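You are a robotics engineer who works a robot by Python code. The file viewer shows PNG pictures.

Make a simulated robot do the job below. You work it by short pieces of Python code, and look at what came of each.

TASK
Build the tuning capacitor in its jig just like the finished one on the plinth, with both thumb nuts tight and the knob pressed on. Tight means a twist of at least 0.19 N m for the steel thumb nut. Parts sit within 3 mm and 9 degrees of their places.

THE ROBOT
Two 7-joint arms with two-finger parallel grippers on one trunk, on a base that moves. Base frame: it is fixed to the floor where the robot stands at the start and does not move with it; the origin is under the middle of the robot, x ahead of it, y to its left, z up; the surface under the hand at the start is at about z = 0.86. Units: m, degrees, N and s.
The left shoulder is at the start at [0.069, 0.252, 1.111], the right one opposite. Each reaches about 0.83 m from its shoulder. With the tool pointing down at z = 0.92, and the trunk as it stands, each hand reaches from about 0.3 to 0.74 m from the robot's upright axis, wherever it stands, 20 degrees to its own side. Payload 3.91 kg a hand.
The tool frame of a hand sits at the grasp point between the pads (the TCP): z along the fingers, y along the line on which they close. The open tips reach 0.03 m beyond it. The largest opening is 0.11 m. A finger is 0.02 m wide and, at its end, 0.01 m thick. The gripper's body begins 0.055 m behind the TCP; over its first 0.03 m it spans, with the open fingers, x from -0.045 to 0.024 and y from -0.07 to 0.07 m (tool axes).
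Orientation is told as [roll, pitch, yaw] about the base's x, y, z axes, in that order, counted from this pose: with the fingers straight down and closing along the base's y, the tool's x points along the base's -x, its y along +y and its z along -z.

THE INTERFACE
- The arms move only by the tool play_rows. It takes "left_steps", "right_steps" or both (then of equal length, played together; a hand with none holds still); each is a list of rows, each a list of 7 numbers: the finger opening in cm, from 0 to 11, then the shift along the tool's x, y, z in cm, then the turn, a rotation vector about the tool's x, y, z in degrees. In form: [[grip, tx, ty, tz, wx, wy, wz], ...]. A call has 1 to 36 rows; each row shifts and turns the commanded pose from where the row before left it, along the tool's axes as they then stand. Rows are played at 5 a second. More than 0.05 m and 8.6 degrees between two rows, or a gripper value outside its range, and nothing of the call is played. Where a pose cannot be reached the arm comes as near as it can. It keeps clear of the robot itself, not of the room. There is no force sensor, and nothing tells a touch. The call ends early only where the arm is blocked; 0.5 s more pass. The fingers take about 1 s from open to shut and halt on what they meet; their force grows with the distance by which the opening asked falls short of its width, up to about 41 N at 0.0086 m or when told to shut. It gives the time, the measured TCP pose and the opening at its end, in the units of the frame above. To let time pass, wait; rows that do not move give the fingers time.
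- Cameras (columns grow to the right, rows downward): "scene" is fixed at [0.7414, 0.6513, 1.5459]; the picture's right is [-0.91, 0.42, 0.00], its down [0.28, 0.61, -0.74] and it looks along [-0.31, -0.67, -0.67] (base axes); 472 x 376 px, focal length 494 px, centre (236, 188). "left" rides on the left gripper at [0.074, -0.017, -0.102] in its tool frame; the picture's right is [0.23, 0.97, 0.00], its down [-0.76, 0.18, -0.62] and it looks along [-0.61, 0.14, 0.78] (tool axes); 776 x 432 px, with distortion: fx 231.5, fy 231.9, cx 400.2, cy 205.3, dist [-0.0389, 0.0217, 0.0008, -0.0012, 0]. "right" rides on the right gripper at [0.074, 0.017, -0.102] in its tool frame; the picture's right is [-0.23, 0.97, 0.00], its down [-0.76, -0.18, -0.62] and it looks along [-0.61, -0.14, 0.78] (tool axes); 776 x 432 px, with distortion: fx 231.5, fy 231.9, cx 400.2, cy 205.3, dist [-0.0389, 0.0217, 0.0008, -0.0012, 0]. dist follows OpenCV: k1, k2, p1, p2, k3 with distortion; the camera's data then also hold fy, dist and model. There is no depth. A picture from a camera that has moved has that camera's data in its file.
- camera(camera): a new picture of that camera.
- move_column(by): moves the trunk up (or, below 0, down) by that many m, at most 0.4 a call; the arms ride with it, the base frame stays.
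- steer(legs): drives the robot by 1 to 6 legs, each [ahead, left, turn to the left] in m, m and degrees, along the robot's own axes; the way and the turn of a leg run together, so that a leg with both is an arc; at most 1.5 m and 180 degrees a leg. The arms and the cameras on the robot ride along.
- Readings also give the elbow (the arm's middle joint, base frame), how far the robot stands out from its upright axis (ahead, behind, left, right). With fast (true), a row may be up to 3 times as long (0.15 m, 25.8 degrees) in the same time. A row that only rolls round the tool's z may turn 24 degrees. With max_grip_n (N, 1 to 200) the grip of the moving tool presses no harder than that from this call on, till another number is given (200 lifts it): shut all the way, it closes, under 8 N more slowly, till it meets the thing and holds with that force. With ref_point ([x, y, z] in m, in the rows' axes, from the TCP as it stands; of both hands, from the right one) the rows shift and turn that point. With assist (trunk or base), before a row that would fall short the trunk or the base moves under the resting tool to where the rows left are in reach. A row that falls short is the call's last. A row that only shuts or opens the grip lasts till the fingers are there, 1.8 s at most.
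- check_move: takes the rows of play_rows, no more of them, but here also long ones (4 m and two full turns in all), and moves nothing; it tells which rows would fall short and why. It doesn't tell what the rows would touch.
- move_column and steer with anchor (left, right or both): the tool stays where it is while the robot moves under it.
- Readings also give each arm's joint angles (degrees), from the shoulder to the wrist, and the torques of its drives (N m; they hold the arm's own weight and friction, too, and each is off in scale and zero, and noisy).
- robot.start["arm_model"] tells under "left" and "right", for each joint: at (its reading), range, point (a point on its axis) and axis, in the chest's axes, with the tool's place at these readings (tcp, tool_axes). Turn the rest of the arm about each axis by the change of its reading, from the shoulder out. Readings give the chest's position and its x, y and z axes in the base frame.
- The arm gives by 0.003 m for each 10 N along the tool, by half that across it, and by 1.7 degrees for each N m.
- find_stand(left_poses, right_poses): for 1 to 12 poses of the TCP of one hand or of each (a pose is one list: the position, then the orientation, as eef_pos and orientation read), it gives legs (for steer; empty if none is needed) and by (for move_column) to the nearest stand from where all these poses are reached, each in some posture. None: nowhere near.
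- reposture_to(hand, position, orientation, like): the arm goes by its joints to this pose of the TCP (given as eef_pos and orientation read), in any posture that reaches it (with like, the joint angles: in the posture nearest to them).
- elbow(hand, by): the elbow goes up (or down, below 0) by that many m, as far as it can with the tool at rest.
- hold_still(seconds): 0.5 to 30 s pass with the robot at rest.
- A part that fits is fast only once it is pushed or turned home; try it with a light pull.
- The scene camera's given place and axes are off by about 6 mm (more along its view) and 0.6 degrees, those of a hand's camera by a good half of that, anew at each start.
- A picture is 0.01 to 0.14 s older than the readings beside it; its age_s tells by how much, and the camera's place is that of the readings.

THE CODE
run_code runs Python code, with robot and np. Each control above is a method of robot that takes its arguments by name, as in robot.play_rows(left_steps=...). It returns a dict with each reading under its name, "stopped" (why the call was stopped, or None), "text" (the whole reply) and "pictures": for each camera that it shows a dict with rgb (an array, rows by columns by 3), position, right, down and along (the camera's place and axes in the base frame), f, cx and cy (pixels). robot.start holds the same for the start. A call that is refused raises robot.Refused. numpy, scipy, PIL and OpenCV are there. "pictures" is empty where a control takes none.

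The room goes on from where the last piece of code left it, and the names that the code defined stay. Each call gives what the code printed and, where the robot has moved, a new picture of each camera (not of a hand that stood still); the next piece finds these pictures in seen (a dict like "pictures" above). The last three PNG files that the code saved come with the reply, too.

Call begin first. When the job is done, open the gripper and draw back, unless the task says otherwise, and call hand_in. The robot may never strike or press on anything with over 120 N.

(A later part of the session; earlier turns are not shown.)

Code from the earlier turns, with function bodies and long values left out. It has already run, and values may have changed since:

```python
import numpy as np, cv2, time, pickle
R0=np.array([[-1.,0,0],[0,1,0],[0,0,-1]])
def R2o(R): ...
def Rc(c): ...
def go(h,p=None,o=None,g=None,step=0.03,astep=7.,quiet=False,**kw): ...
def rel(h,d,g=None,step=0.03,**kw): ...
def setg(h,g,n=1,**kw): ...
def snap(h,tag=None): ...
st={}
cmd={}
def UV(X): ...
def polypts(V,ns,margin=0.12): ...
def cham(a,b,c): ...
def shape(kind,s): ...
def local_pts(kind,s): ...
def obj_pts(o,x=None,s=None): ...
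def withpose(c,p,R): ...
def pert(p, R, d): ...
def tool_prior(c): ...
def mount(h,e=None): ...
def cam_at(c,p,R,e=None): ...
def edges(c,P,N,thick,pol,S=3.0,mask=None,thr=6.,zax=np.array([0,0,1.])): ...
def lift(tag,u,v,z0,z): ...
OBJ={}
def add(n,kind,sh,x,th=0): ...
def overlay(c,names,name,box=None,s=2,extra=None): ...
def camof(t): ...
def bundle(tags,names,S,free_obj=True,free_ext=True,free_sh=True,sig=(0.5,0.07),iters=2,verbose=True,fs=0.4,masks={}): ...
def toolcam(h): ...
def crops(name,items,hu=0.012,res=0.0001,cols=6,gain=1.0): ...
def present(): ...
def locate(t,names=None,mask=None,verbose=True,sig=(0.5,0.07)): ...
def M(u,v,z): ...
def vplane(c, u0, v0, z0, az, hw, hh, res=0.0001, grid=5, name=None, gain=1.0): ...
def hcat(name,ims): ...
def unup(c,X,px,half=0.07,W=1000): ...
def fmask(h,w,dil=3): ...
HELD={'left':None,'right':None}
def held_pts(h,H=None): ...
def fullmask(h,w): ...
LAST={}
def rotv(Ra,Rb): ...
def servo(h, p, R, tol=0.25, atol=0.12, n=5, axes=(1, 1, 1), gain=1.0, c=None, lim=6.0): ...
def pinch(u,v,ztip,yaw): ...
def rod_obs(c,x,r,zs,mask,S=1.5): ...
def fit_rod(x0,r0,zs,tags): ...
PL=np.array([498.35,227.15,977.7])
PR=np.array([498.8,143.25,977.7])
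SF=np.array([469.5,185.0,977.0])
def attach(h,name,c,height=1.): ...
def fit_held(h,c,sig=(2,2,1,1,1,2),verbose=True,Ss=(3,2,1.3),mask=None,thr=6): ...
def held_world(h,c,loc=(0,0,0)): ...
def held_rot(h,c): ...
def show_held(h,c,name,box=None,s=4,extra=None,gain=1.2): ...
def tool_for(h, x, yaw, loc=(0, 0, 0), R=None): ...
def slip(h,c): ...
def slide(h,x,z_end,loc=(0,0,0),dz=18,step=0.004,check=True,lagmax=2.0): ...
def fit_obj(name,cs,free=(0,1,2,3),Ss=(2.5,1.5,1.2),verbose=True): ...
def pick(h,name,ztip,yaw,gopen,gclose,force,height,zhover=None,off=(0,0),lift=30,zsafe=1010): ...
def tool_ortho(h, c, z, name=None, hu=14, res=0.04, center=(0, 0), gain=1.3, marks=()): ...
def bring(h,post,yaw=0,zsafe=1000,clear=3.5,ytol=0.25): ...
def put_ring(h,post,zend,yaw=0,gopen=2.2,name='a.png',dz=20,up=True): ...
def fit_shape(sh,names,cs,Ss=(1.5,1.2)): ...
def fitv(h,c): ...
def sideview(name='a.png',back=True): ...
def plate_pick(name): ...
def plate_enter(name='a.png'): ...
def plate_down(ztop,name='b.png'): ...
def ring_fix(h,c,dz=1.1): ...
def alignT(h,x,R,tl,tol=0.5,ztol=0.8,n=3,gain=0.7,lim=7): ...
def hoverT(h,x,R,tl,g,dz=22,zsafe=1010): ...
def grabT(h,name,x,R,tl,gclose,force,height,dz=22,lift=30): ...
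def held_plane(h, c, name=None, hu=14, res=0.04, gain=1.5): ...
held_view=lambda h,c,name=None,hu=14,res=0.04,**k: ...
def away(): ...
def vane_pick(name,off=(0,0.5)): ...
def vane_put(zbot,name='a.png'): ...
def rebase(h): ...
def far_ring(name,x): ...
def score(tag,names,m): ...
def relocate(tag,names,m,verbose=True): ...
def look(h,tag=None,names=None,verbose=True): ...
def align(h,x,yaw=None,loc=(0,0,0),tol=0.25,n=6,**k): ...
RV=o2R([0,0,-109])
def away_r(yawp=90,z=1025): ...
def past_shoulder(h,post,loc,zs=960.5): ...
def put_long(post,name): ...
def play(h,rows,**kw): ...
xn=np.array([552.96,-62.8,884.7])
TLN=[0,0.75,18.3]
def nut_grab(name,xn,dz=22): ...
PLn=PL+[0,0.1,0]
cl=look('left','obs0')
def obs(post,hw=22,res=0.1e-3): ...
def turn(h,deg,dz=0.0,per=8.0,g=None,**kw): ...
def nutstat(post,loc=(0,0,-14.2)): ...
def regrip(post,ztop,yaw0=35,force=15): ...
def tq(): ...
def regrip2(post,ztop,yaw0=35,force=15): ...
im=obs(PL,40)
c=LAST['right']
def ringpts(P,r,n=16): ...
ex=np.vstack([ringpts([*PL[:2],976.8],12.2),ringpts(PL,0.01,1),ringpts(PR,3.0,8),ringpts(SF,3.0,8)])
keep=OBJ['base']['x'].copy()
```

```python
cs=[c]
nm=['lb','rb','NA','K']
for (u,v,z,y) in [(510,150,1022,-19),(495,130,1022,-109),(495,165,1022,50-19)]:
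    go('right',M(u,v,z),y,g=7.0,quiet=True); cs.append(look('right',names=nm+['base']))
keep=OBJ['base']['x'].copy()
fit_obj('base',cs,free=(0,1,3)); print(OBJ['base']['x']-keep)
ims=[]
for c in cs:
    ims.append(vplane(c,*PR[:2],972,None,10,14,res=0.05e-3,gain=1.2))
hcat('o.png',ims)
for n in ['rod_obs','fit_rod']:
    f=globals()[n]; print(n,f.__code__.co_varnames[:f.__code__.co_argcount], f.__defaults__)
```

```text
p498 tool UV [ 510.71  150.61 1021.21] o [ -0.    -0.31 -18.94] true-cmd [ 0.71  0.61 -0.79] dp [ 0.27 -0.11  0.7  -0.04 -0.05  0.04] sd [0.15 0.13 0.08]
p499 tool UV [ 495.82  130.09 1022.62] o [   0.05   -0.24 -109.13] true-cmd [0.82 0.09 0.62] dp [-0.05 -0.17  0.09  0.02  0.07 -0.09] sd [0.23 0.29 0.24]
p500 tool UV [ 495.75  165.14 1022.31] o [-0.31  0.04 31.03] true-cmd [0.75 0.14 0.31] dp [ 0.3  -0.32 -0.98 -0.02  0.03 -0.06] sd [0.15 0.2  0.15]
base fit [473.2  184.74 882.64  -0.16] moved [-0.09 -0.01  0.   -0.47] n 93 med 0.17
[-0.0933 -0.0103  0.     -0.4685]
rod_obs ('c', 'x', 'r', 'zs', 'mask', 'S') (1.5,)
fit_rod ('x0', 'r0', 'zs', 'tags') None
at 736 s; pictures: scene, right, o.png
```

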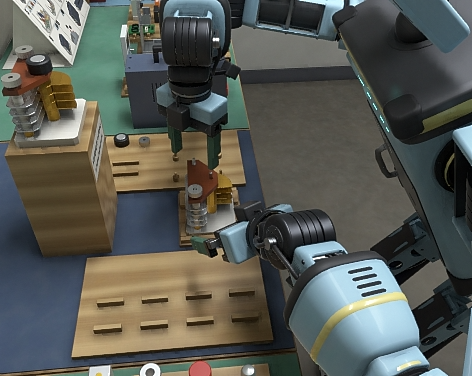

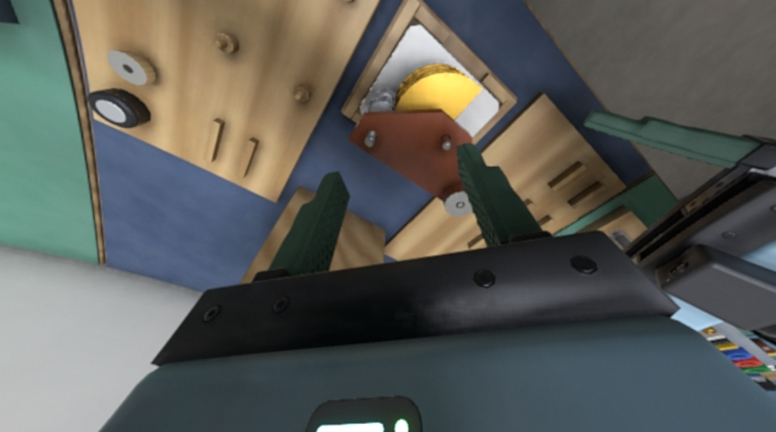

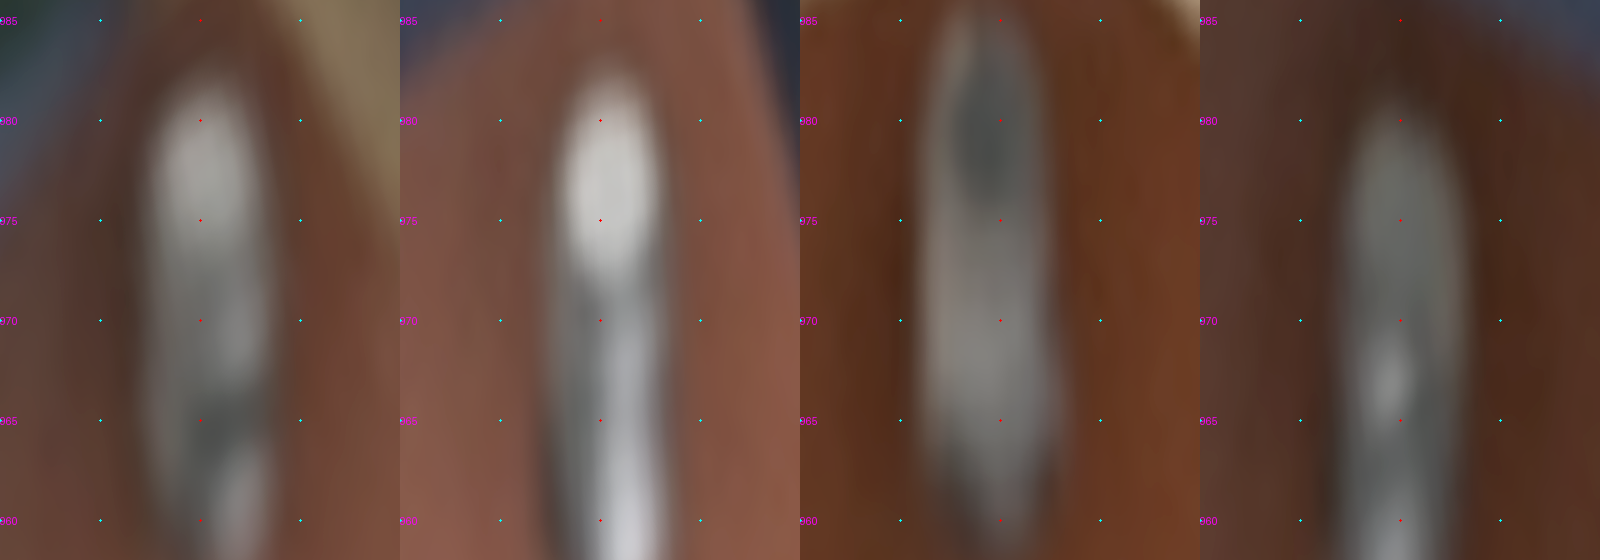

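```python
PRn=np.array([498.8,143.0,977.7]); print(R2o(RV), xn if 'xn' in globals() else None, OBJ['NB']['x'] if 'NB' in OBJ else None)
go('right',M(495,150,1070),-19,g=3.7,quiet=True)
go('right',M(520,60,1070),-109,quiet=True)
go('right',M(540,-30,1070),RV)
c1=look('right')
xn=OBJ['NA']['x'][:3].copy()
c=hoverT('right',xn,RV,TLN,3.7,dz=22,zsafe=1040)
keepN=OBJ['NA']['x'].copy()
fit_obj('NA',[c],free=(0,1))
overlay(c,['NA','K'],'o.png',box=(320,100,480,230),s=7)
```

```text
[   0.    0. -109.] [552.96 -62.8  884.7 ] [552.96  -62.8   884.7    -0.025]
right t=742.8 [ 0.501  -0.2045  1.0718] [0.1, 0.1, -108.6] w 0.0372 err mm [ 0.2 -0.3  1.8] deg [ 0.1 -0.1  0.4]
p501 tool UV [ 539.45  -31.09 1071.37] o [   0.03   -0.06 -108.59] true-cmd [-0.55 -1.09  1.37] dp [-0.76 -0.48  0.38 -0.03  0.08  0.01] sd [0.24 0.25 0.15]
  alignT p502 err [ 0.51  1.15 -1.19] ang [ 0.14  0.02 -0.46]
  alignT p503 err [-0.74  0.23 -0.3 ] ang [ 0.1   0.02 -0.49]
  alignT p504 err [-0.7   0.3  -0.25] ang [ 0.1   0.02 -0.48]
  alignT p505 err [0.26 0.06 0.72] ang [ 0.14  0.02 -0.48]
NA fit [606.57 -51.16 884.62  -0.08] moved [0.01 0.12 0.   0.  ] n 12 med 0.03
at 747 s; pictures: scene, right, o.png
```

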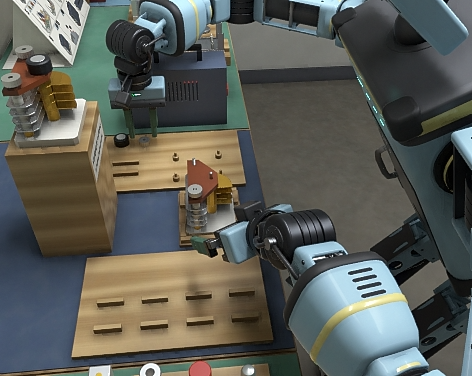

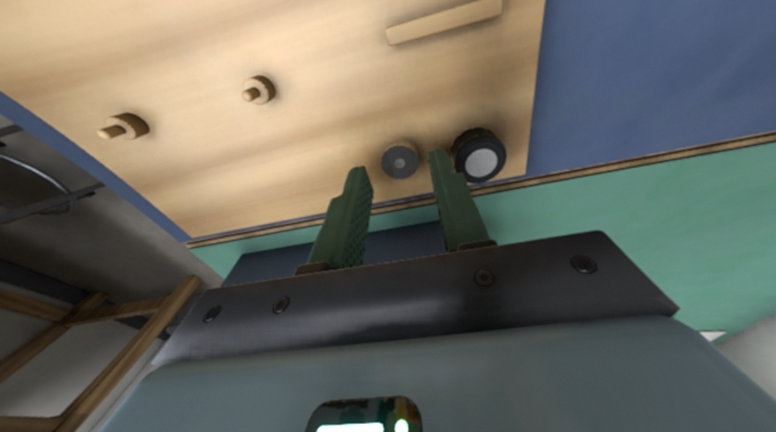

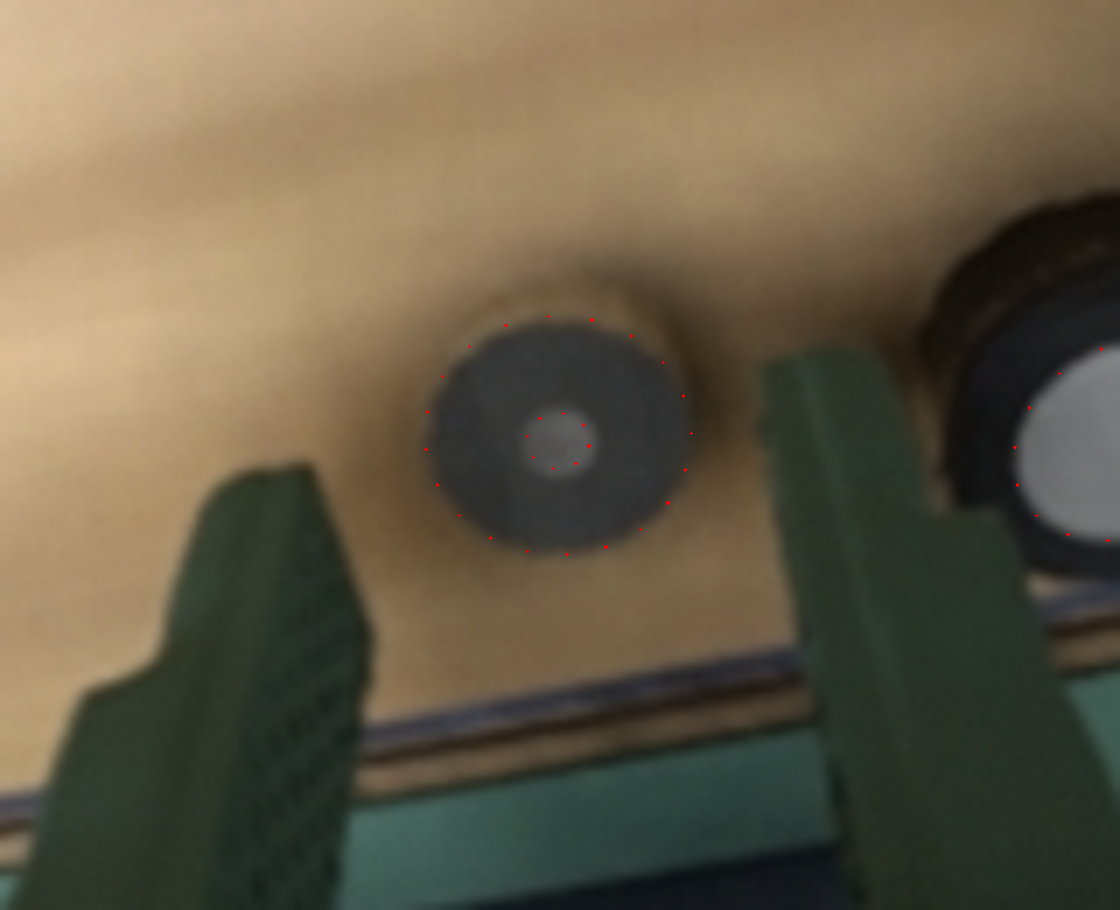

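```python
xn=np.array([606.57,-51.2,884.7])
c=nut_grab('NA',xn)
print(HELD['right'])
im=held_view('right',c,'o.png',16,0.04)
```

```text
p506 [-0.66 -0.49 -0.18]
   p507 [-0.63 -0.66 -0.21]
   p508 [-0.43 -0.77 -0.13]
   p509 [-0.24 -0.69 -0.15]
   p510 [ 0.37 -0.36 -0.39]
   p511 [ 0.45 -0.18 -0.47]
right t=751.8 [ 0.5554 -0.2455  0.9049] [0.3, 0.1, -108.9] w 0.0243 err mm [1.  0.3 3.3] deg [-0.  -0.3  0.1]
p512 tool UV [604.66 -51.5  903.77] o [   0.29    0.06 -108.71] true-cmd [0.46 0.39 2.2 ] dp [-0.57  0.19 -0.86 -0.04  0.02  0.1 ] sd [0.09 0.16 0.13]
attached [ 0.27  1.82 19.08]
p513 tool UV [604.45 -51.7  932.59] o [   0.03    0.02 -108.79] true-cmd [0.25 0.19 1.01] dp [-0.16 -0.5  -0.46 -0.06 -0.02  0.04] sd [0.11 0.16 0.15]
{'name': 'NA', 'kind': 'nut', 'sh': 'nutA', 'R': array([[-0.0064,  1.    ,  0.0011],
       [ 1.    ,  0.0064,  0.005 ],
       [ 0.005 ,  0.0011, -1.    ]]), 't': array([ 0.2692,  0.75  , 19.0815]), 'h': 14.2}
at 753 s; pictures: scene, right, o.png
```

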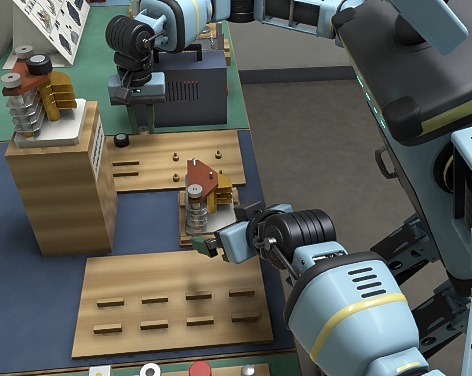

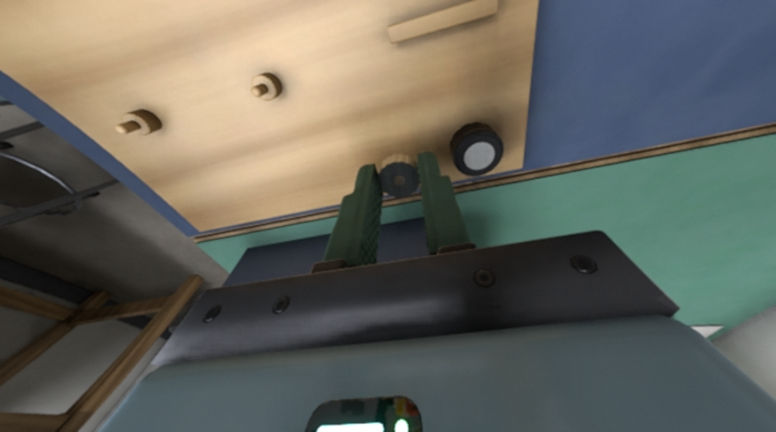

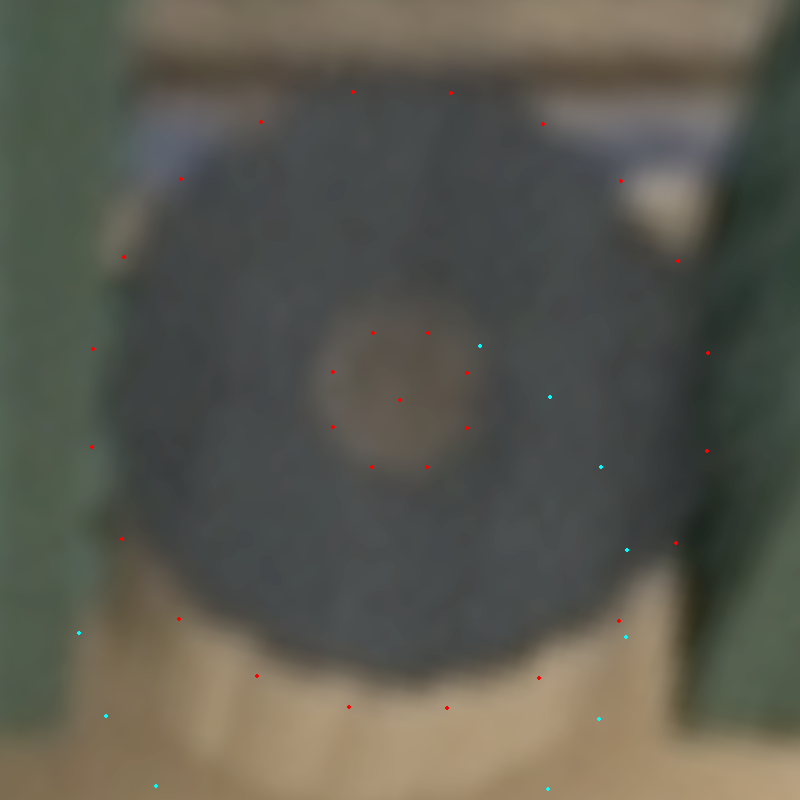

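```python
away_r()
h='right'; loc=(0,0,-14.2)
p,R=tool_for(h,[PL[0],PL[1],990],90,loc); go(h,p,R,quiet=True)
c=look(h); w=held_world(h,c,loc); print(w, R2o(c['tool'][1]))
cc=snap('left','tmp'); cc=withpose(cc,cl['position'],Rc(cl)); print(UV(cl['position'])*1000)
vplane(cc,*PL[:2],988,None,20,22,res=0.05e-3,gain=1.4,name='o.png');
```

```text
p515 tool UV [ 498.88  225.3  1022.66] o [  0.13   0.   -18.58] true-cmd [ 0.23 -1.01 -0.62] dp [ 0.81 -0.21 -0.16  0.03 -0.03  0.01] sd [0.13 0.12 0.11]
[498.6146 226.0526 989.3826] [  0.1343   0.0013 -18.5773]
[368.8511 415.8599 969.6172]
at 760 s; pictures: scene, right, o.png
```

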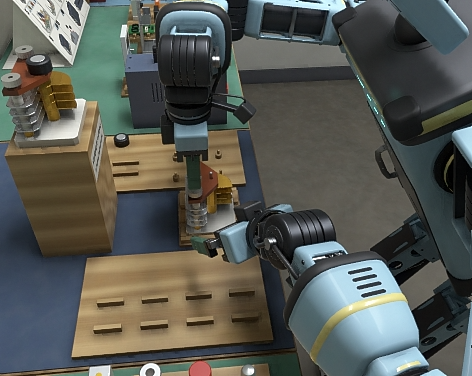

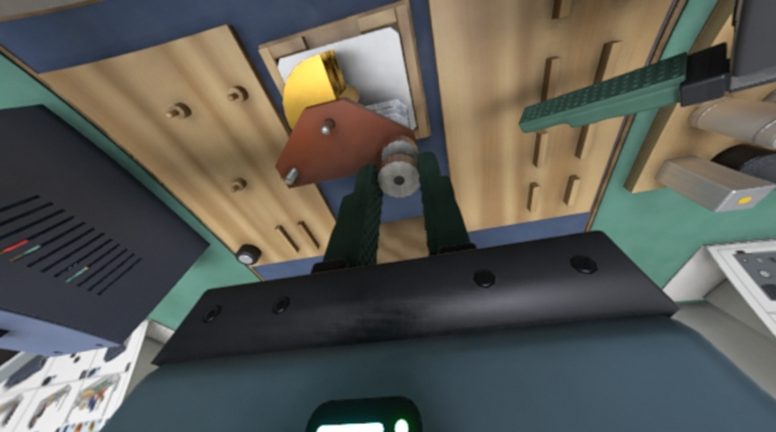

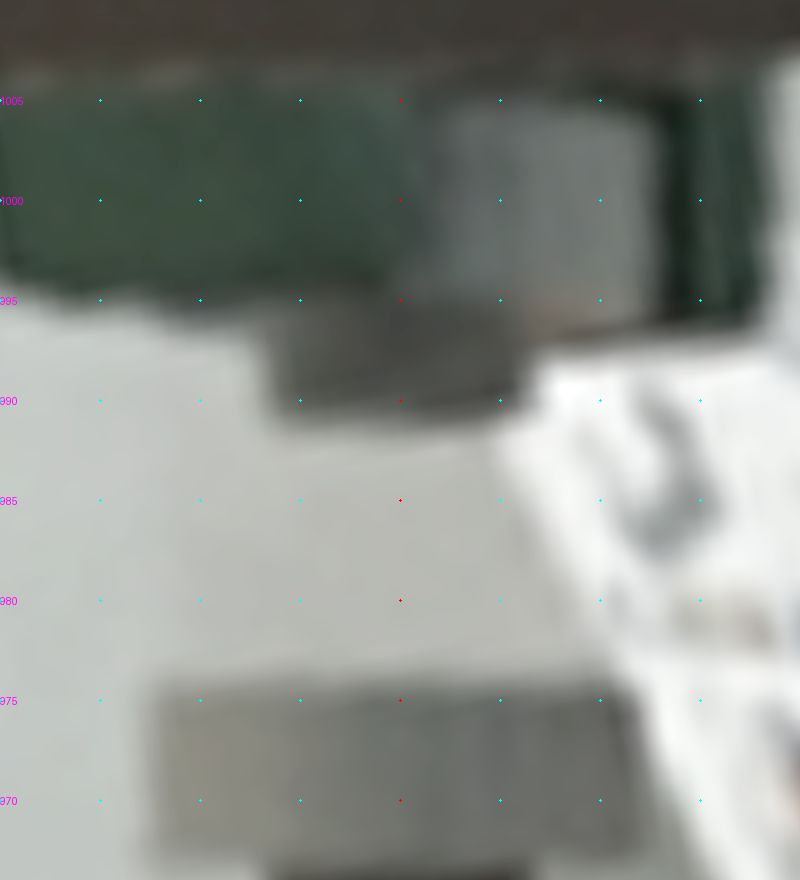

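```python
HELD[h]['t']=np.array([0.05,0.75,18.6])
c=bring('right',PRn,90,ytol=1)
print(held_world(h,c,loc))
def obs2(post,hw=14,z0=978,hh=16):
    cc=snap('left','tmp'); cc=withpose(cc,cl['position'],Rc(cl)); return vplane(cc,*post[:2],z0,None,hw,hh,res=0.05e-3,gain=1.4)
obs2(PRn).save('o.png')
vplane(c,*PRn[:2],972,None,16,16,res=0.05e-3,gain=1.3,name='o2.png');
```

```text
align p516 err [-0.26  1.   -2.15] ang [ 0.18  0.09 -0.1 ]
  align p517 err [-0.26  0.19 -0.86] ang [ 0.18  0.13 -0.1 ]
  align p518 err [ 0.78 -0.04 -0.47] ang [ 0.19  0.15 -0.12]
  align p519 err [-0.2   0.21  0.74] ang [ 0.2   0.14 -0.07]
  align p520 err [-0.24  0.19  0.05] ang [ 0.2   0.16 -0.1 ]
[499.0371 142.8118 979.6457]
at 765 s; pictures: scene, right, o.png, o2.png
```

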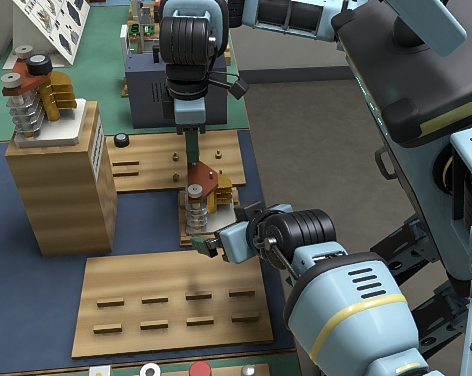

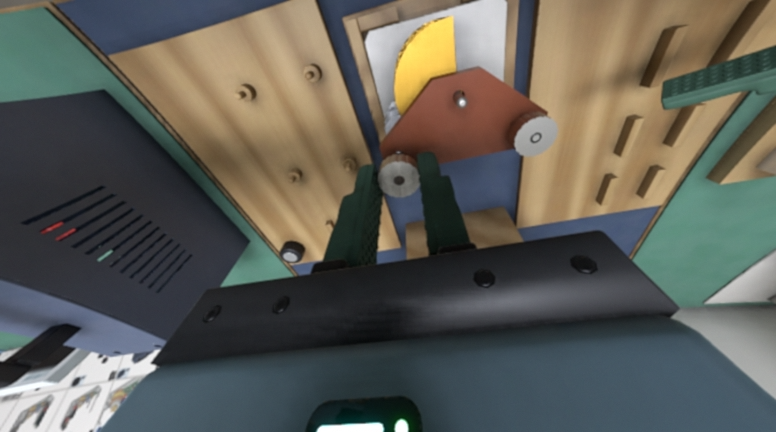

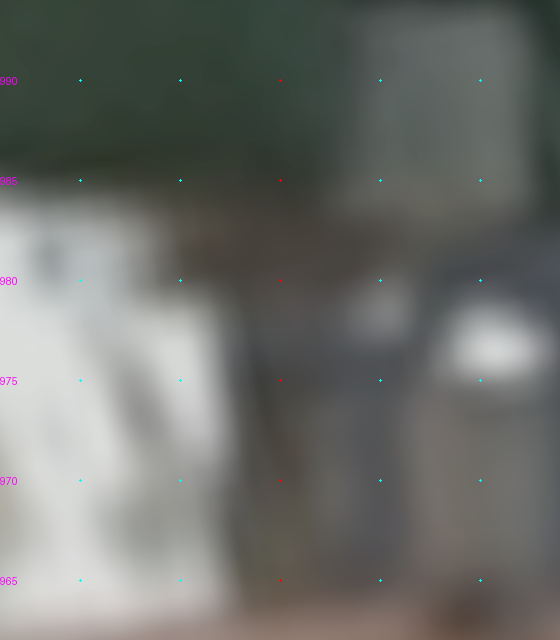

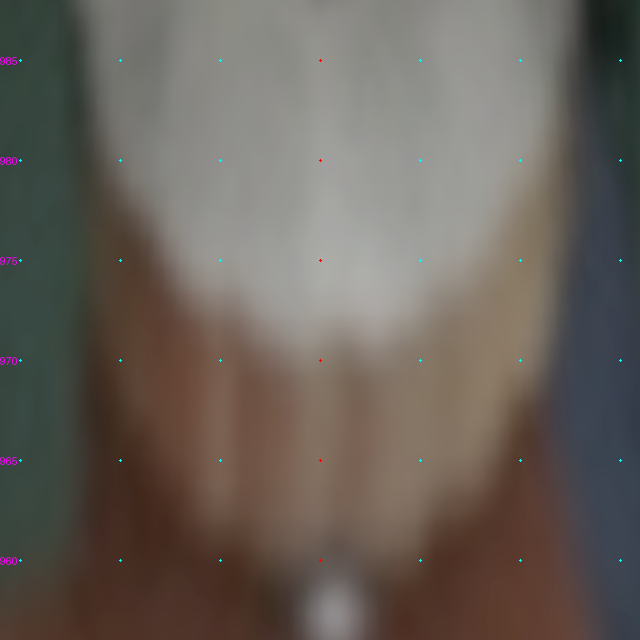

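```python
def lower(post,zend,loc,dz=1.8,n=12,lagmax=1.6,g=0.4):
    c=LAST[h]; tc0=(UV(c['tool'][0]-cmd[h][0])*1000)[2]
    for i in range(n):
        cur=held_world(h,c,loc); e=np.array(post[:2])-cur[:2]
        if cur[2]<zend: break
        rel(h,M(g*e[0],g*e[1],-dz),step=0.002,quiet=True)
        c=look(h,verbose=False); w=held_world(h,c,loc); tc=UV(c['tool'][0]-cmd[h][0])*1000
        print(c['tag'],'z %.2f'%w[2],'xy',(w[:2]-post[:2]).round(2),'true-cmd',tc.round(1),'tq',st['right_joint torques'])
        if tc[2]-tc0>lagmax: print('contact'); break
    return c
c=lower(PRn,966.5,loc)
obs2(PRn).save('o.png')
```

```text
p521 z 978.72 xy [-0.79  0.03] true-cmd [-0.9 -0.9  0.2] tq [17.7, 0.09, 7.16, 0.52, -0.1, -0.23, -0.09]
p522 z 976.37 xy [-0.57 -0.03] true-cmd [-1.  -1.  -0.3] tq [17.85, 0.35, 6.81, 0.65, -0.1, -0.18, -0.09]
p523 z 974.46 xy [ 0.03 -0.17] true-cmd [-0.5 -1.1 -0.4] tq [17.55, -0.04, 6.91, -0.05, -0.3, -0.17, -0.13]
p524 z 972.50 xy [0.06 0.25] true-cmd [-0.5 -0.7 -0.6] tq [18.06, -1.01, 7.06, -0.01, -0.24, -0.42, -0.09]
p525 z 971.85 xy [0.19 0.12] true-cmd [-0.3 -0.8  0.6] tq [17.44, 0.16, 6.87, -0.45, -0.45, -0.47, -0.14]
p526 z 969.70 xy [0.05 0.16] true-cmd [-0.4 -0.7  0.2] tq [17.88, 0.5, 7.03, 0.38, -0.22, -0.22, -0.11]
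p527 z 967.63 xy [-0.1   0.32] true-cmd [-0.5 -0.4 -0. ] tq [18.35, -0.15, 7.33, -0.63, -0.45, -0.16, -0.15]
p528 z 967.59 xy [-0.11  0.28] true-cmd [-0.6 -0.3  1.7] tq [16.85, -0.3, 6.02, 0.83, -0.13, -0.19, -0.11]
contact
at 769 s; pictures: scene, right, o.png
```

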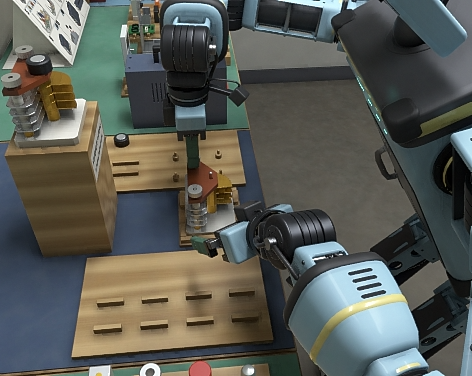

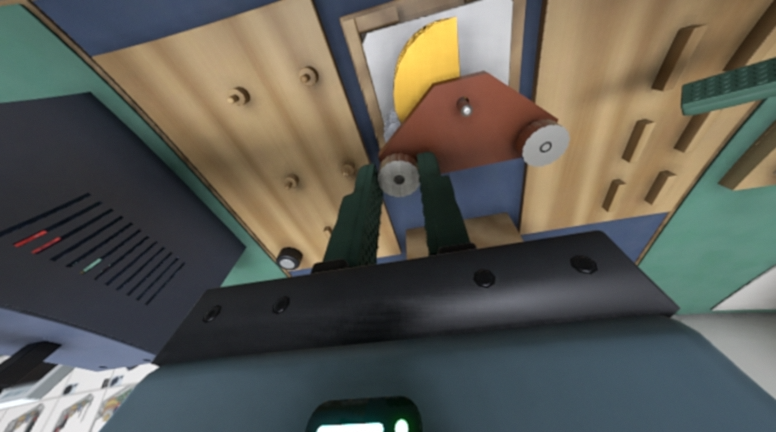

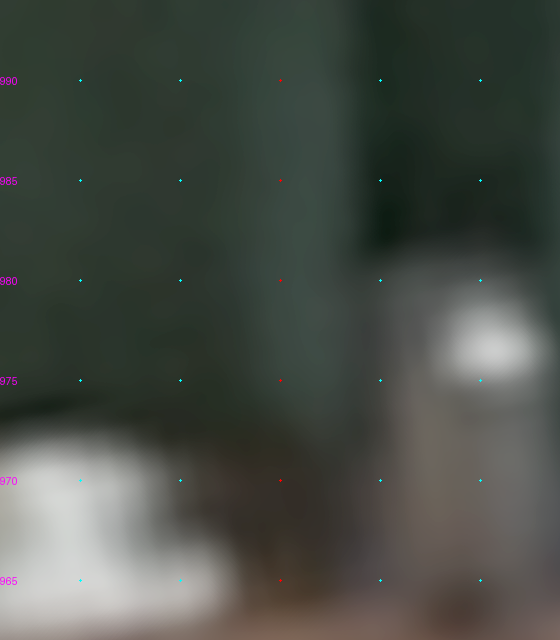

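```python
print(st['right_joint angles'])
q7R=st['right_joint angles'][6]
r=robot.check_move(right_steps=[[1.2,0,0,0,0,0,20]]*12); print(r['text'][:400])
rel(h,M(0,0,-0.6),quiet=True)
for k in range(4):
    turn('right',60,0.15); c=nutstat(PRn)
obs2(PRn).save('o.png')
```

```text
[124.4, 19.2, -82.7, 99.6, -83.4, 97.9, -99.8]
every row is in reach
yaw -78 z 966.36 xy [ 0.12 -0.23] true-cmd [-1.  -0.5  1.2] rot [-0.32 -0.07  0.14] tq [16.39, 0.31, 6.5, -0.4, -0.42, -0.39, -0.06] q7 -40.0 w 0.0236 dp [0.1 0.5 0.1]
yaw -139 z 965.96 xy [ 0.95 -0.3 ] true-cmd [-0.1  0.2  1. ] rot [-0.47  0.07  0.02] tq [18.3, -1.15, 6.7, -0.53, -0.41, -0.71, -0.1] q7 19.8 w 0.0235 dp [ 0.5  0.8 -0.5]
yaw 161 z 964.95 xy [-0.07 -1.02] true-cmd [-0.5 -0.2  0.1] rot [-0.4   0.15 -0.21] tq [17.36, 0.01, 6.68, 0.3, -0.26, -0.49, -0.16] q7 79.6 w 0.0236 dp [ 0.5  0.7 -0.9]
yaw 102 z 964.90 xy [-0.45 -0.66] true-cmd [-0.3 -0.2  0.2] rot [-0.29  0.05  0.21] tq [18.51, -0.23, 6.78, -0.47, 0.03, -0.04, -0.09] q7 138.8 w 0.0235 dp [-0.  -0.2 -0.5]
at 777 s; pictures: scene, right, o.png
```

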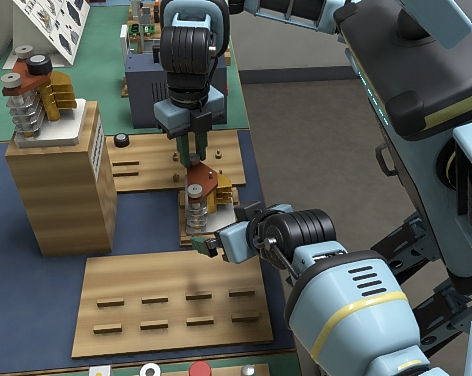

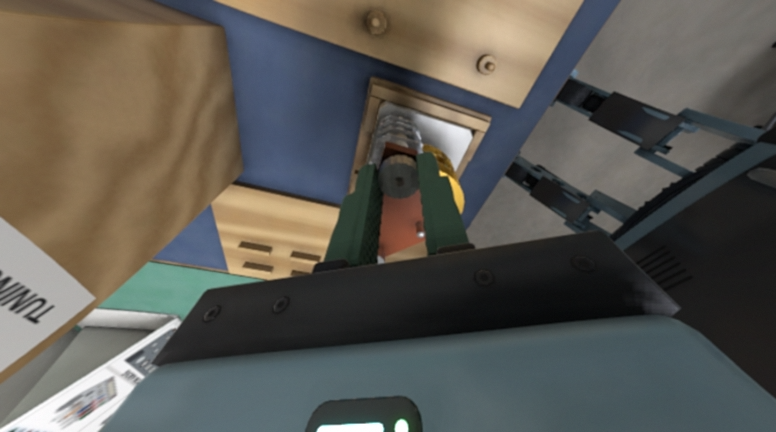

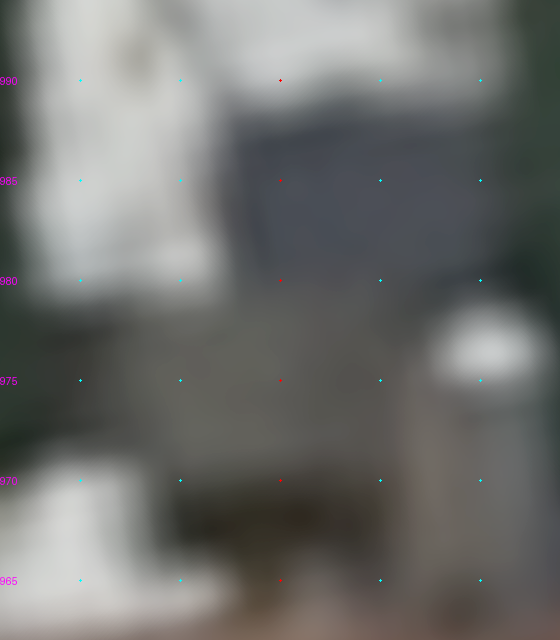

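```python
ims=[]
c=regrip(PRn,979.4)
for k in range(4):
    turn('right',76,0.2); c=nutstat(PRn)
    if abs(st['right_joint torques'][6]+0.1)>0.25: break
ims.append(obs2(PRn))
c=regrip(PRn,978.6)
for k in range(4):
    turn('right',76,0.2); c=nutstat(PRn)
    if abs(st['right_joint torques'][6]+0.1)>0.25: break
ims.append(obs2(PRn)); hcat('o.png',ims)
```

```text
right t=777.8 [ 0.5182 -0.0272  0.9986] [0.0, 0.0, 101.5] w 0.0345 err mm [-0.4  0.2  1.1] deg [-0.3  0.   0.1]
regrip err [-0.28 -0.15 -0.44] tilt [ 0.01 -0.11 31.78]
right t=782.6 [ 0.5184 -0.0269  0.9986] [0.0, -0.3, 31.7] w 0.0235 err mm [-0.2  0.5  1.1] deg [-0.1 -0.2  0.2]
yaw 32 z 965.06 xy [0.13 0.12] true-cmd [ 0.2 -0.4  1.2] rot [-0.18 -0.1   0.04] tq [18.04, -0.33, 7.14, 0.98, -0.03, -0.1, -0.17] q7 -150.0 w 0.0235 dp [-0.6 -0.9 -0.2]
yaw -44 z 964.42 xy [ 0.75 -0.1 ] true-cmd [-0.1 -0.6  0.8] rot [-0.48  0.01  0.13] tq [18.42, -0.36, 6.86, 0.85, -0.04, -0.21, -0.09] q7 -74.0 w 0.0235 dp [ 0.  -0.6 -0.1]
yaw -121 z 965.22 xy [ 0.36 -0.75] true-cmd [-0.9 -0.4  1.8] rot [-0.48 -0.03 -0.12] tq [18.51, -1.77, 7.37, 0.51, -0.03, -0.74, -0.1] q7 2.2 w 0.0235 dp [-0.3  0.7  0.6]
yaw 163 z 963.54 xy [-0.17 -0.61] true-cmd [-0.6  0.4  0.3] rot [-0.53  0.24 -0.15] tq [18.95, -0.04, 7.02, -0.73, -0.61, -0.22, -0.09] q7 77.8 w 0.0234 dp [-0.3  1.1 -1.1]
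yaw 87 z 963.87 xy [-0.47 -0.06] true-cmd [-0.3  0.2  0.8] rot [-0.25 -0.12 -0.06] tq [20.93, -0.32, 8.9, -0.14, -0.02, 0.11, -0.16] q7 153.7 w 0.0234 dp [-0.1  1.  -0.2]
right t=793.7 [ 0.5188 -0.028   0.9984] [-0.2, 0.0, 87.4] w 0.0343 err mm [ 0.2 -0.6  1.7] deg [-0.3 -0.2 -0.1]
regrip err [ 0.   -0.32 -0.07] tilt [ 0.14 -0.3  32.35]
right t=799.7 [ 0.5193 -0.0272  0.9976] [0.0, -0.3, 32.3] w 0.0242 err mm [0.7 0.2 1.8] deg [-0.1 -0.2 -0.1]
yaw 32 z 964.13 xy [0.33 0.39] true-cmd [ 0.4 -0.2  1.6] rot [-0.05 -0.16 -0.07] tq [17.91, -0.5, 6.85, 0.98, -0.05, -0.14, -0.15] q7 -150.9 w 0.0242 dp [ 0.1 -0.  -0.2]
yaw -44 z 963.57 xy [ 0.83 -0.19] true-cmd [-0.1 -0.8  1.3] rot [-0.44 -0.17  0.06] tq [20.84, -0.16, 8.9, 0.77, 0.0, 0.01, -0.19] q7 -74.8 w 0.0242 dp [-1.2  0.1 -0.2]
yaw -120 z 964.63 xy [ 0.54 -0.82] true-cmd [-0.6 -0.6  2.5] rot [-0.29  0.09  0.11] tq [20.1, -0.02, 8.47, 0.56, -0.19, -0.4, -0.08] q7 1.0 w 0.0242 dp [-0.   0.8  0.9]
  (candidates [(52, array([ 0.6,  0.5, -2.2])), (40, array([ 1. ,  0.2, -1.3])), (51, array([ 0.6,  0.5, -2.2]))] )
yaw 164 z 963.59 xy [-0.06 -0.46] true-cmd [-0.5  0.3  1.7] rot [-0.26  0.08  0.11] tq [18.75, 0.33, 7.56, -0.52, -0.71, -0.32, -0.14] q7 76.5 w 0.024 dp [ 0.6  0.5 -2.2]
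yaw 88 z 964.35 xy [-0.54 -0.84] true-cmd [-0.3 -0.8  2.7] rot [-0.01 -0.06  0.07] tq [19.67, 0.7, 7.94, 0.03, -0.12, -0.24, -0.09] q7 152.5 w 0.024 dp [-0.1  0.  -0.5]
at 810 s; pictures: scene, right, o.png
```

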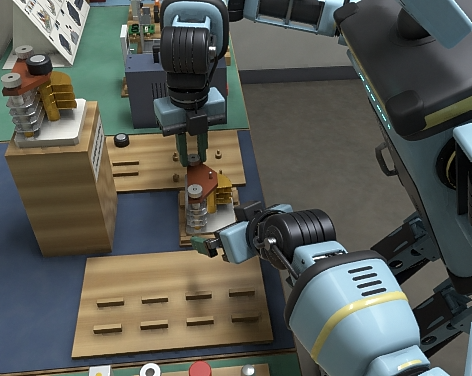

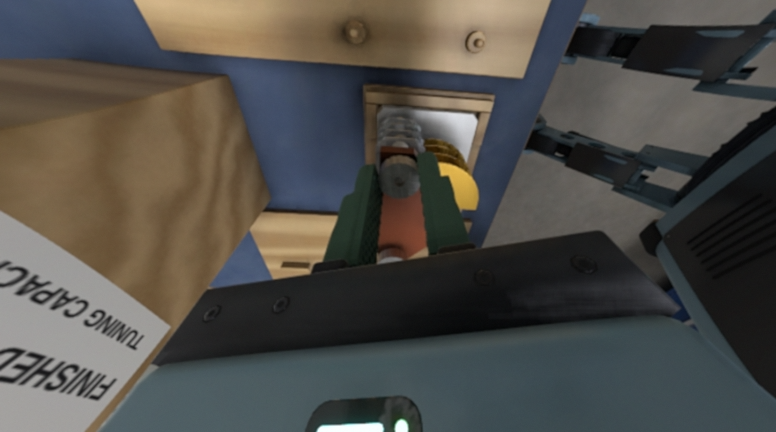

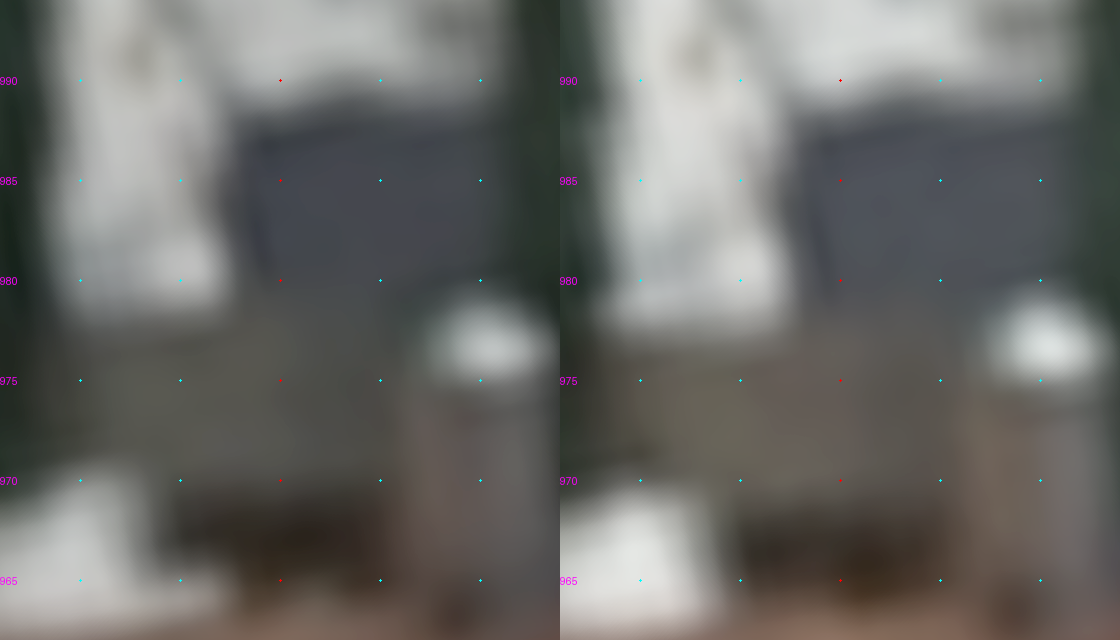

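```python
ims=[]
c=regrip(PRn,977.8)
for k in range(8):
    turn('right',38,0.06); print(k,tq())
    if abs(st['right_joint torques'][6]+0.1)>0.25: break
c=nutstat(PRn); ims.append(obs2(PRn))
c=regrip(PRn,977.1,force=22)
for k in range(12):
    turn('right',24,0.0); print(k,tq())
    if abs(st['right_joint torques'][6]+0.1)>0.22: break
c=nutstat(PRn); ims.append(obs2(PRn)); hcat('o.png',ims)
```

```text
right t=811.3 [ 0.5188 -0.0269  0.9973] [-0.1, -0.4, 88.4] w 0.0343 err mm [0.2 0.5 2.3] deg [ 0.1 -0.1  0. ]
regrip err [ 0.31  0.06 -0.29] tilt [ 0.07 -0.28 32.3 ]
right t=817.8 [ 0.5191 -0.028   0.9986] [0.1, -0.3, 32.4] w 0.0238 err mm [ 0.7 -0.2  3.9] deg [-0.  -0.2  0.3]
yaw 32 z 963.61 xy [-0.06  0.17] true-cmd [0.1 0.  2.4] rot [-0.03 -0.11  0.26] tq [17.94, -0.53, 6.89, 1.0, -0.06, -0.11, -0.14] q7 -150.9 w 0.0238 dp [-0.5  0.  -0.7]
0 (-0.09, -112.5, -5.9, np.float64(-5.9), 0.0238)
1 (-0.08, -74.6, -43.8, np.float64(-43.9), 0.0238)
2 (-0.13, -36.5, -82.0, np.float64(-81.9), 0.0238)
3 (-0.08, 1.2, -119.9, np.float64(-119.9), 0.0238)
4 (-0.08, 39.4, -157.8, np.float64(-157.9), 0.0238)
5 (-0.04, 77.0, 164.2, np.float64(164.1), 0.0238)
6 (-0.06, 114.7, 126.3, np.float64(126.1), 0.0238)
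7 (-0.03, 153.0, 87.8, np.float64(88.1), 0.0231)
yaw 88 z 964.94 xy [-0.38 -1.43] true-cmd [-0.  -0.7  4.2] rot [-0.34  0.14 -0.24] tq [18.59, -1.14, 7.36, 0.09, -0.25, -0.67, -0.03] q7 153.0 w 0.0231 dp [-0.   0.5 -0.3]
right t=830.3 [ 0.5191 -0.0275  0.9984] [0.2, 0.0, 88.2] w 0.0343 err mm [0.7 0.3 4.2] deg [-0.3  0.2  0.1]
regrip err [ 0.34  0.46 -0.19] tilt [ 0.09 -0.17 32.03]
right t=838.2 [ 0.5199 -0.0277  0.9962] [-0.1, -0.2, 32.1] w 0.0242 err mm [ 1.2 -0.3  3.7] deg [-0.3 -0.2  0.2]
yaw 32 z 962.37 xy [-0.03 -0.01] true-cmd [-0.  -0.6  3.3] rot [-0.15 -0.09  0.13] tq [17.97, -0.22, 6.96, 1.09, -0.08, -0.11, -0.11] q7 -150.5 w 0.0242 dp [-0.3 -0.4 -0.5]
0 (-0.07, -126.4, 7.9, np.float64(7.9), 0.0242)
1 (-0.07, -102.5, -15.9, np.float64(-16.1), 0.0242)
2 (-0.08, -78.3, -40.1, np.float64(-40.1), 0.0242)
3 (-0.05, -54.6, -63.9, np.float64(-64.1), 0.0242)
4 (-0.06, -30.4, -88.1, np.float64(-88.1), 0.0242)
5 (-0.09, -6.6, -111.8, np.float64(-112.1), 0.0242)
6 (-0.03, 17.0, -135.7, np.float64(-136.1), 0.0242)
7 (-0.08, 41.3, -159.9, np.float64(-160.1), 0.0234)
8 (-0.01, 65.1, 176.1, np.float64(175.9), 0.0234)
9 (-0.01, 89.1, 152.1, np.float64(151.9), 0.0234)
10 (-0.09, 113.2, 127.8, np.float64(127.9), 0.0234)
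11 (0.0, 137.2, 103.9, np.float64(103.9), 0.0234)
yaw 104 z 961.65 xy [-0.15 -1.14] true-cmd [-0.2 -0.7  2.6] rot [-0.46 -0.15  0.06] tq [18.8, -1.14, 7.62, 0.22, -0.1, -0.72, 0.0] q7 137.2 w 0.0234 dp [ 0.2 -0.1 -0.8]
at 851 s; pictures: scene, right, o.png
```

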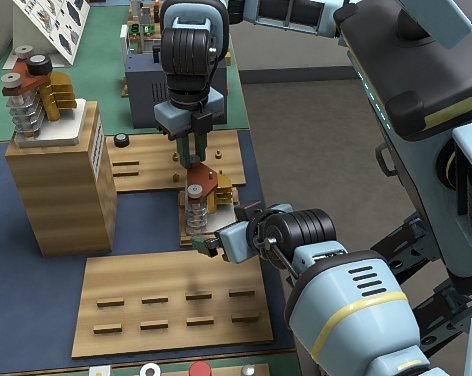

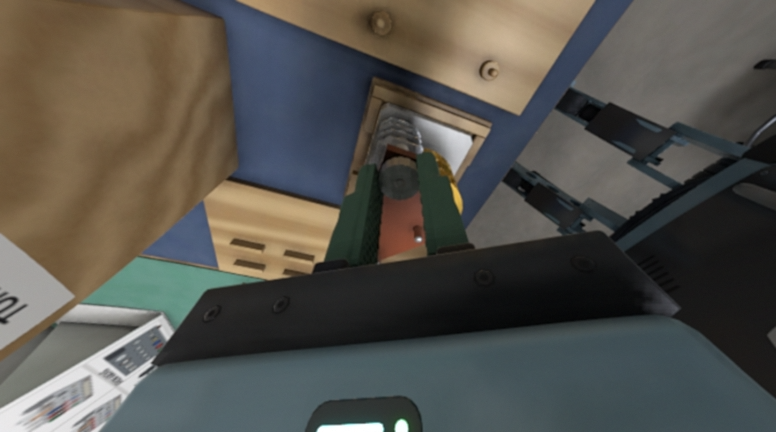

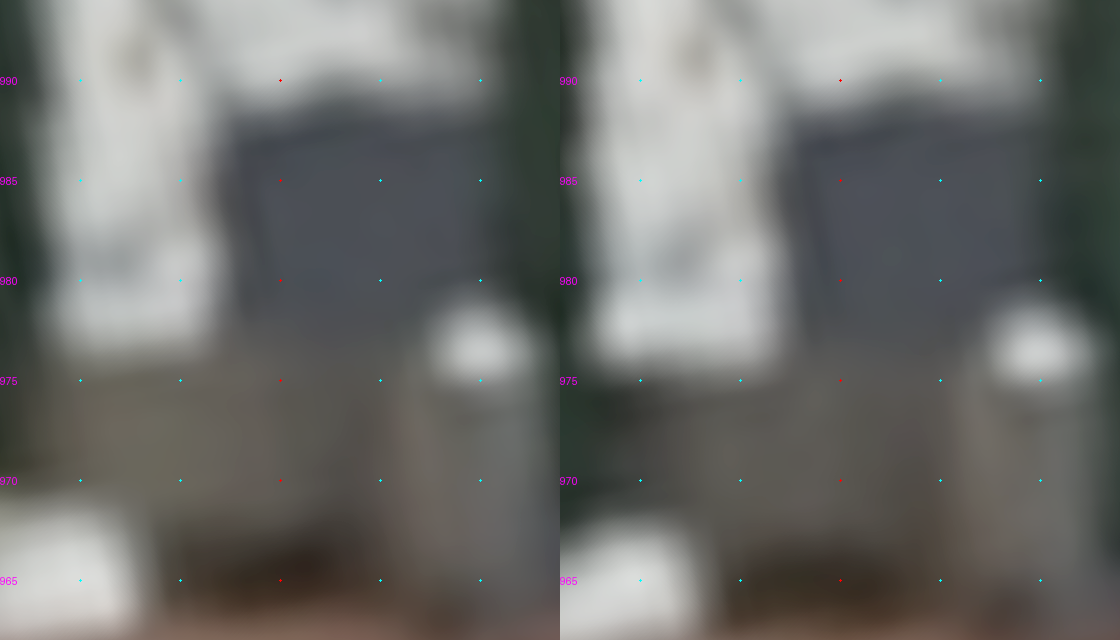

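```python
c=regrip(PRn,976.6,force=30)
for k in range(28):
    turn('right',10,0.0); print(k,tq())
    if (st['right_joint torques'][6]+0.1)>0.33: break
c=nutstat(PRn); obs2(PRn).save('o.png')
```

```text
right t=852.1 [ 0.5195 -0.0269  0.9948] [-0.2, 0.2, 103.9] w 0.0341 err mm [0.8 0.5 2.3] deg [-0.4 -0.2  0. ]
regrip err [0.36 0.03 0.66] tilt [ 0.11 -0.25 32.65]
right t=856.5 [ 0.5178 -0.0273  0.9956] [0.1, -0.3, 32.8] w 0.0232 err mm [-0.9  0.1  3.1] deg [-0.  -0.2  0.4]
yaw 33 z 962.53 xy [-0.48  0.19] true-cmd [-0.4 -0.4  2.6] rot [-0.02 -0.09  0.29] tq [18.25, -0.84, 6.75, 1.18, -0.12, -0.03, -0.17] q7 -151.3 w 0.0232 dp [ 0.4 -0.9 -0.6]
0 (-0.05, -140.9, 22.6, np.float64(22.4), 0.0232)
1 (-0.02, -131.2, 12.7, np.float64(12.4), 0.0232)
2 (0.01, -121.0, 2.7, np.float64(2.4), 0.0232)
3 (-0.01, -111.2, -7.2, np.float64(-7.6), 0.0232)
4 (-0.01, -101.3, -17.2, np.float64(-17.6), 0.0232)
5 (-0.01, -90.9, -27.3, np.float64(-27.6), 0.0232)
6 (-0.12, -81.0, -37.4, np.float64(-37.6), 0.0232)
7 (0.15, -71.1, -47.3, np.float64(-47.6), 0.0234)
8 (0.12, -61.0, -57.4, np.float64(-57.6), 0.0241)
9 (-0.07, -51.0, -67.7, np.float64(-67.6), 0.0234)
10 (0.14, -41.5, -77.1, np.float64(-77.6), 0.0232)
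11 (0.19, -31.9, -86.9, np.float64(-87.6), 0.0238)
12 (0.01, -21.2, -97.4, np.float64(-97.6), 0.0239)
13 (-0.19, -10.9, -107.7, np.float64(-107.6), 0.0232)
14 (0.23, -1.8, -116.9, np.float64(-117.6), 0.0234)
15 (0.12, 8.5, -127.3, np.float64(-127.6), 0.0238)
16 (-0.03, 18.7, -137.4, np.float64(-137.6), 0.0237)
17 (0.07, 28.7, -147.4, np.float64(-147.6), 0.0233)
18 (0.16, 38.7, -157.2, np.float64(-157.6), 0.0236)
19 (0.1, 48.7, -167.5, np.float64(-167.6), 0.024)
20 (-0.08, 58.8, -177.5, np.float64(-177.6), 0.0236)
21 (0.22, 68.1, 173.1, np.float64(172.4), 0.0231)
22 (0.18, 78.2, 163.1, np.float64(162.4), 0.0236)
23 (0.03, 88.6, 152.6, np.float64(152.4), 0.0236)
24 (0.01, 98.5, 142.5, np.float64(142.4), 0.0233)
25 (0.16, 108.1, 133.0, np.float64(132.4), 0.0237)
26 (0.11, 117.9, 123.0, np.float64(122.4), 0.0239)
27 (-0.04, 128.6, 112.3, np.float64(112.4), 0.0233)
yaw 112 z 962.23 xy [ 0.07 -0.88] true-cmd [ 0.1 -0.4  2.3] rot [-0.26  0.11 -0.02] tq [17.92, -0.57, 7.49, 0.29, -0.23, -0.74, -0.04] q7 128.6 w 0.0233 dp [ 0.   0.9 -0.8]
at 885 s; pictures: scene, right, o.png
```

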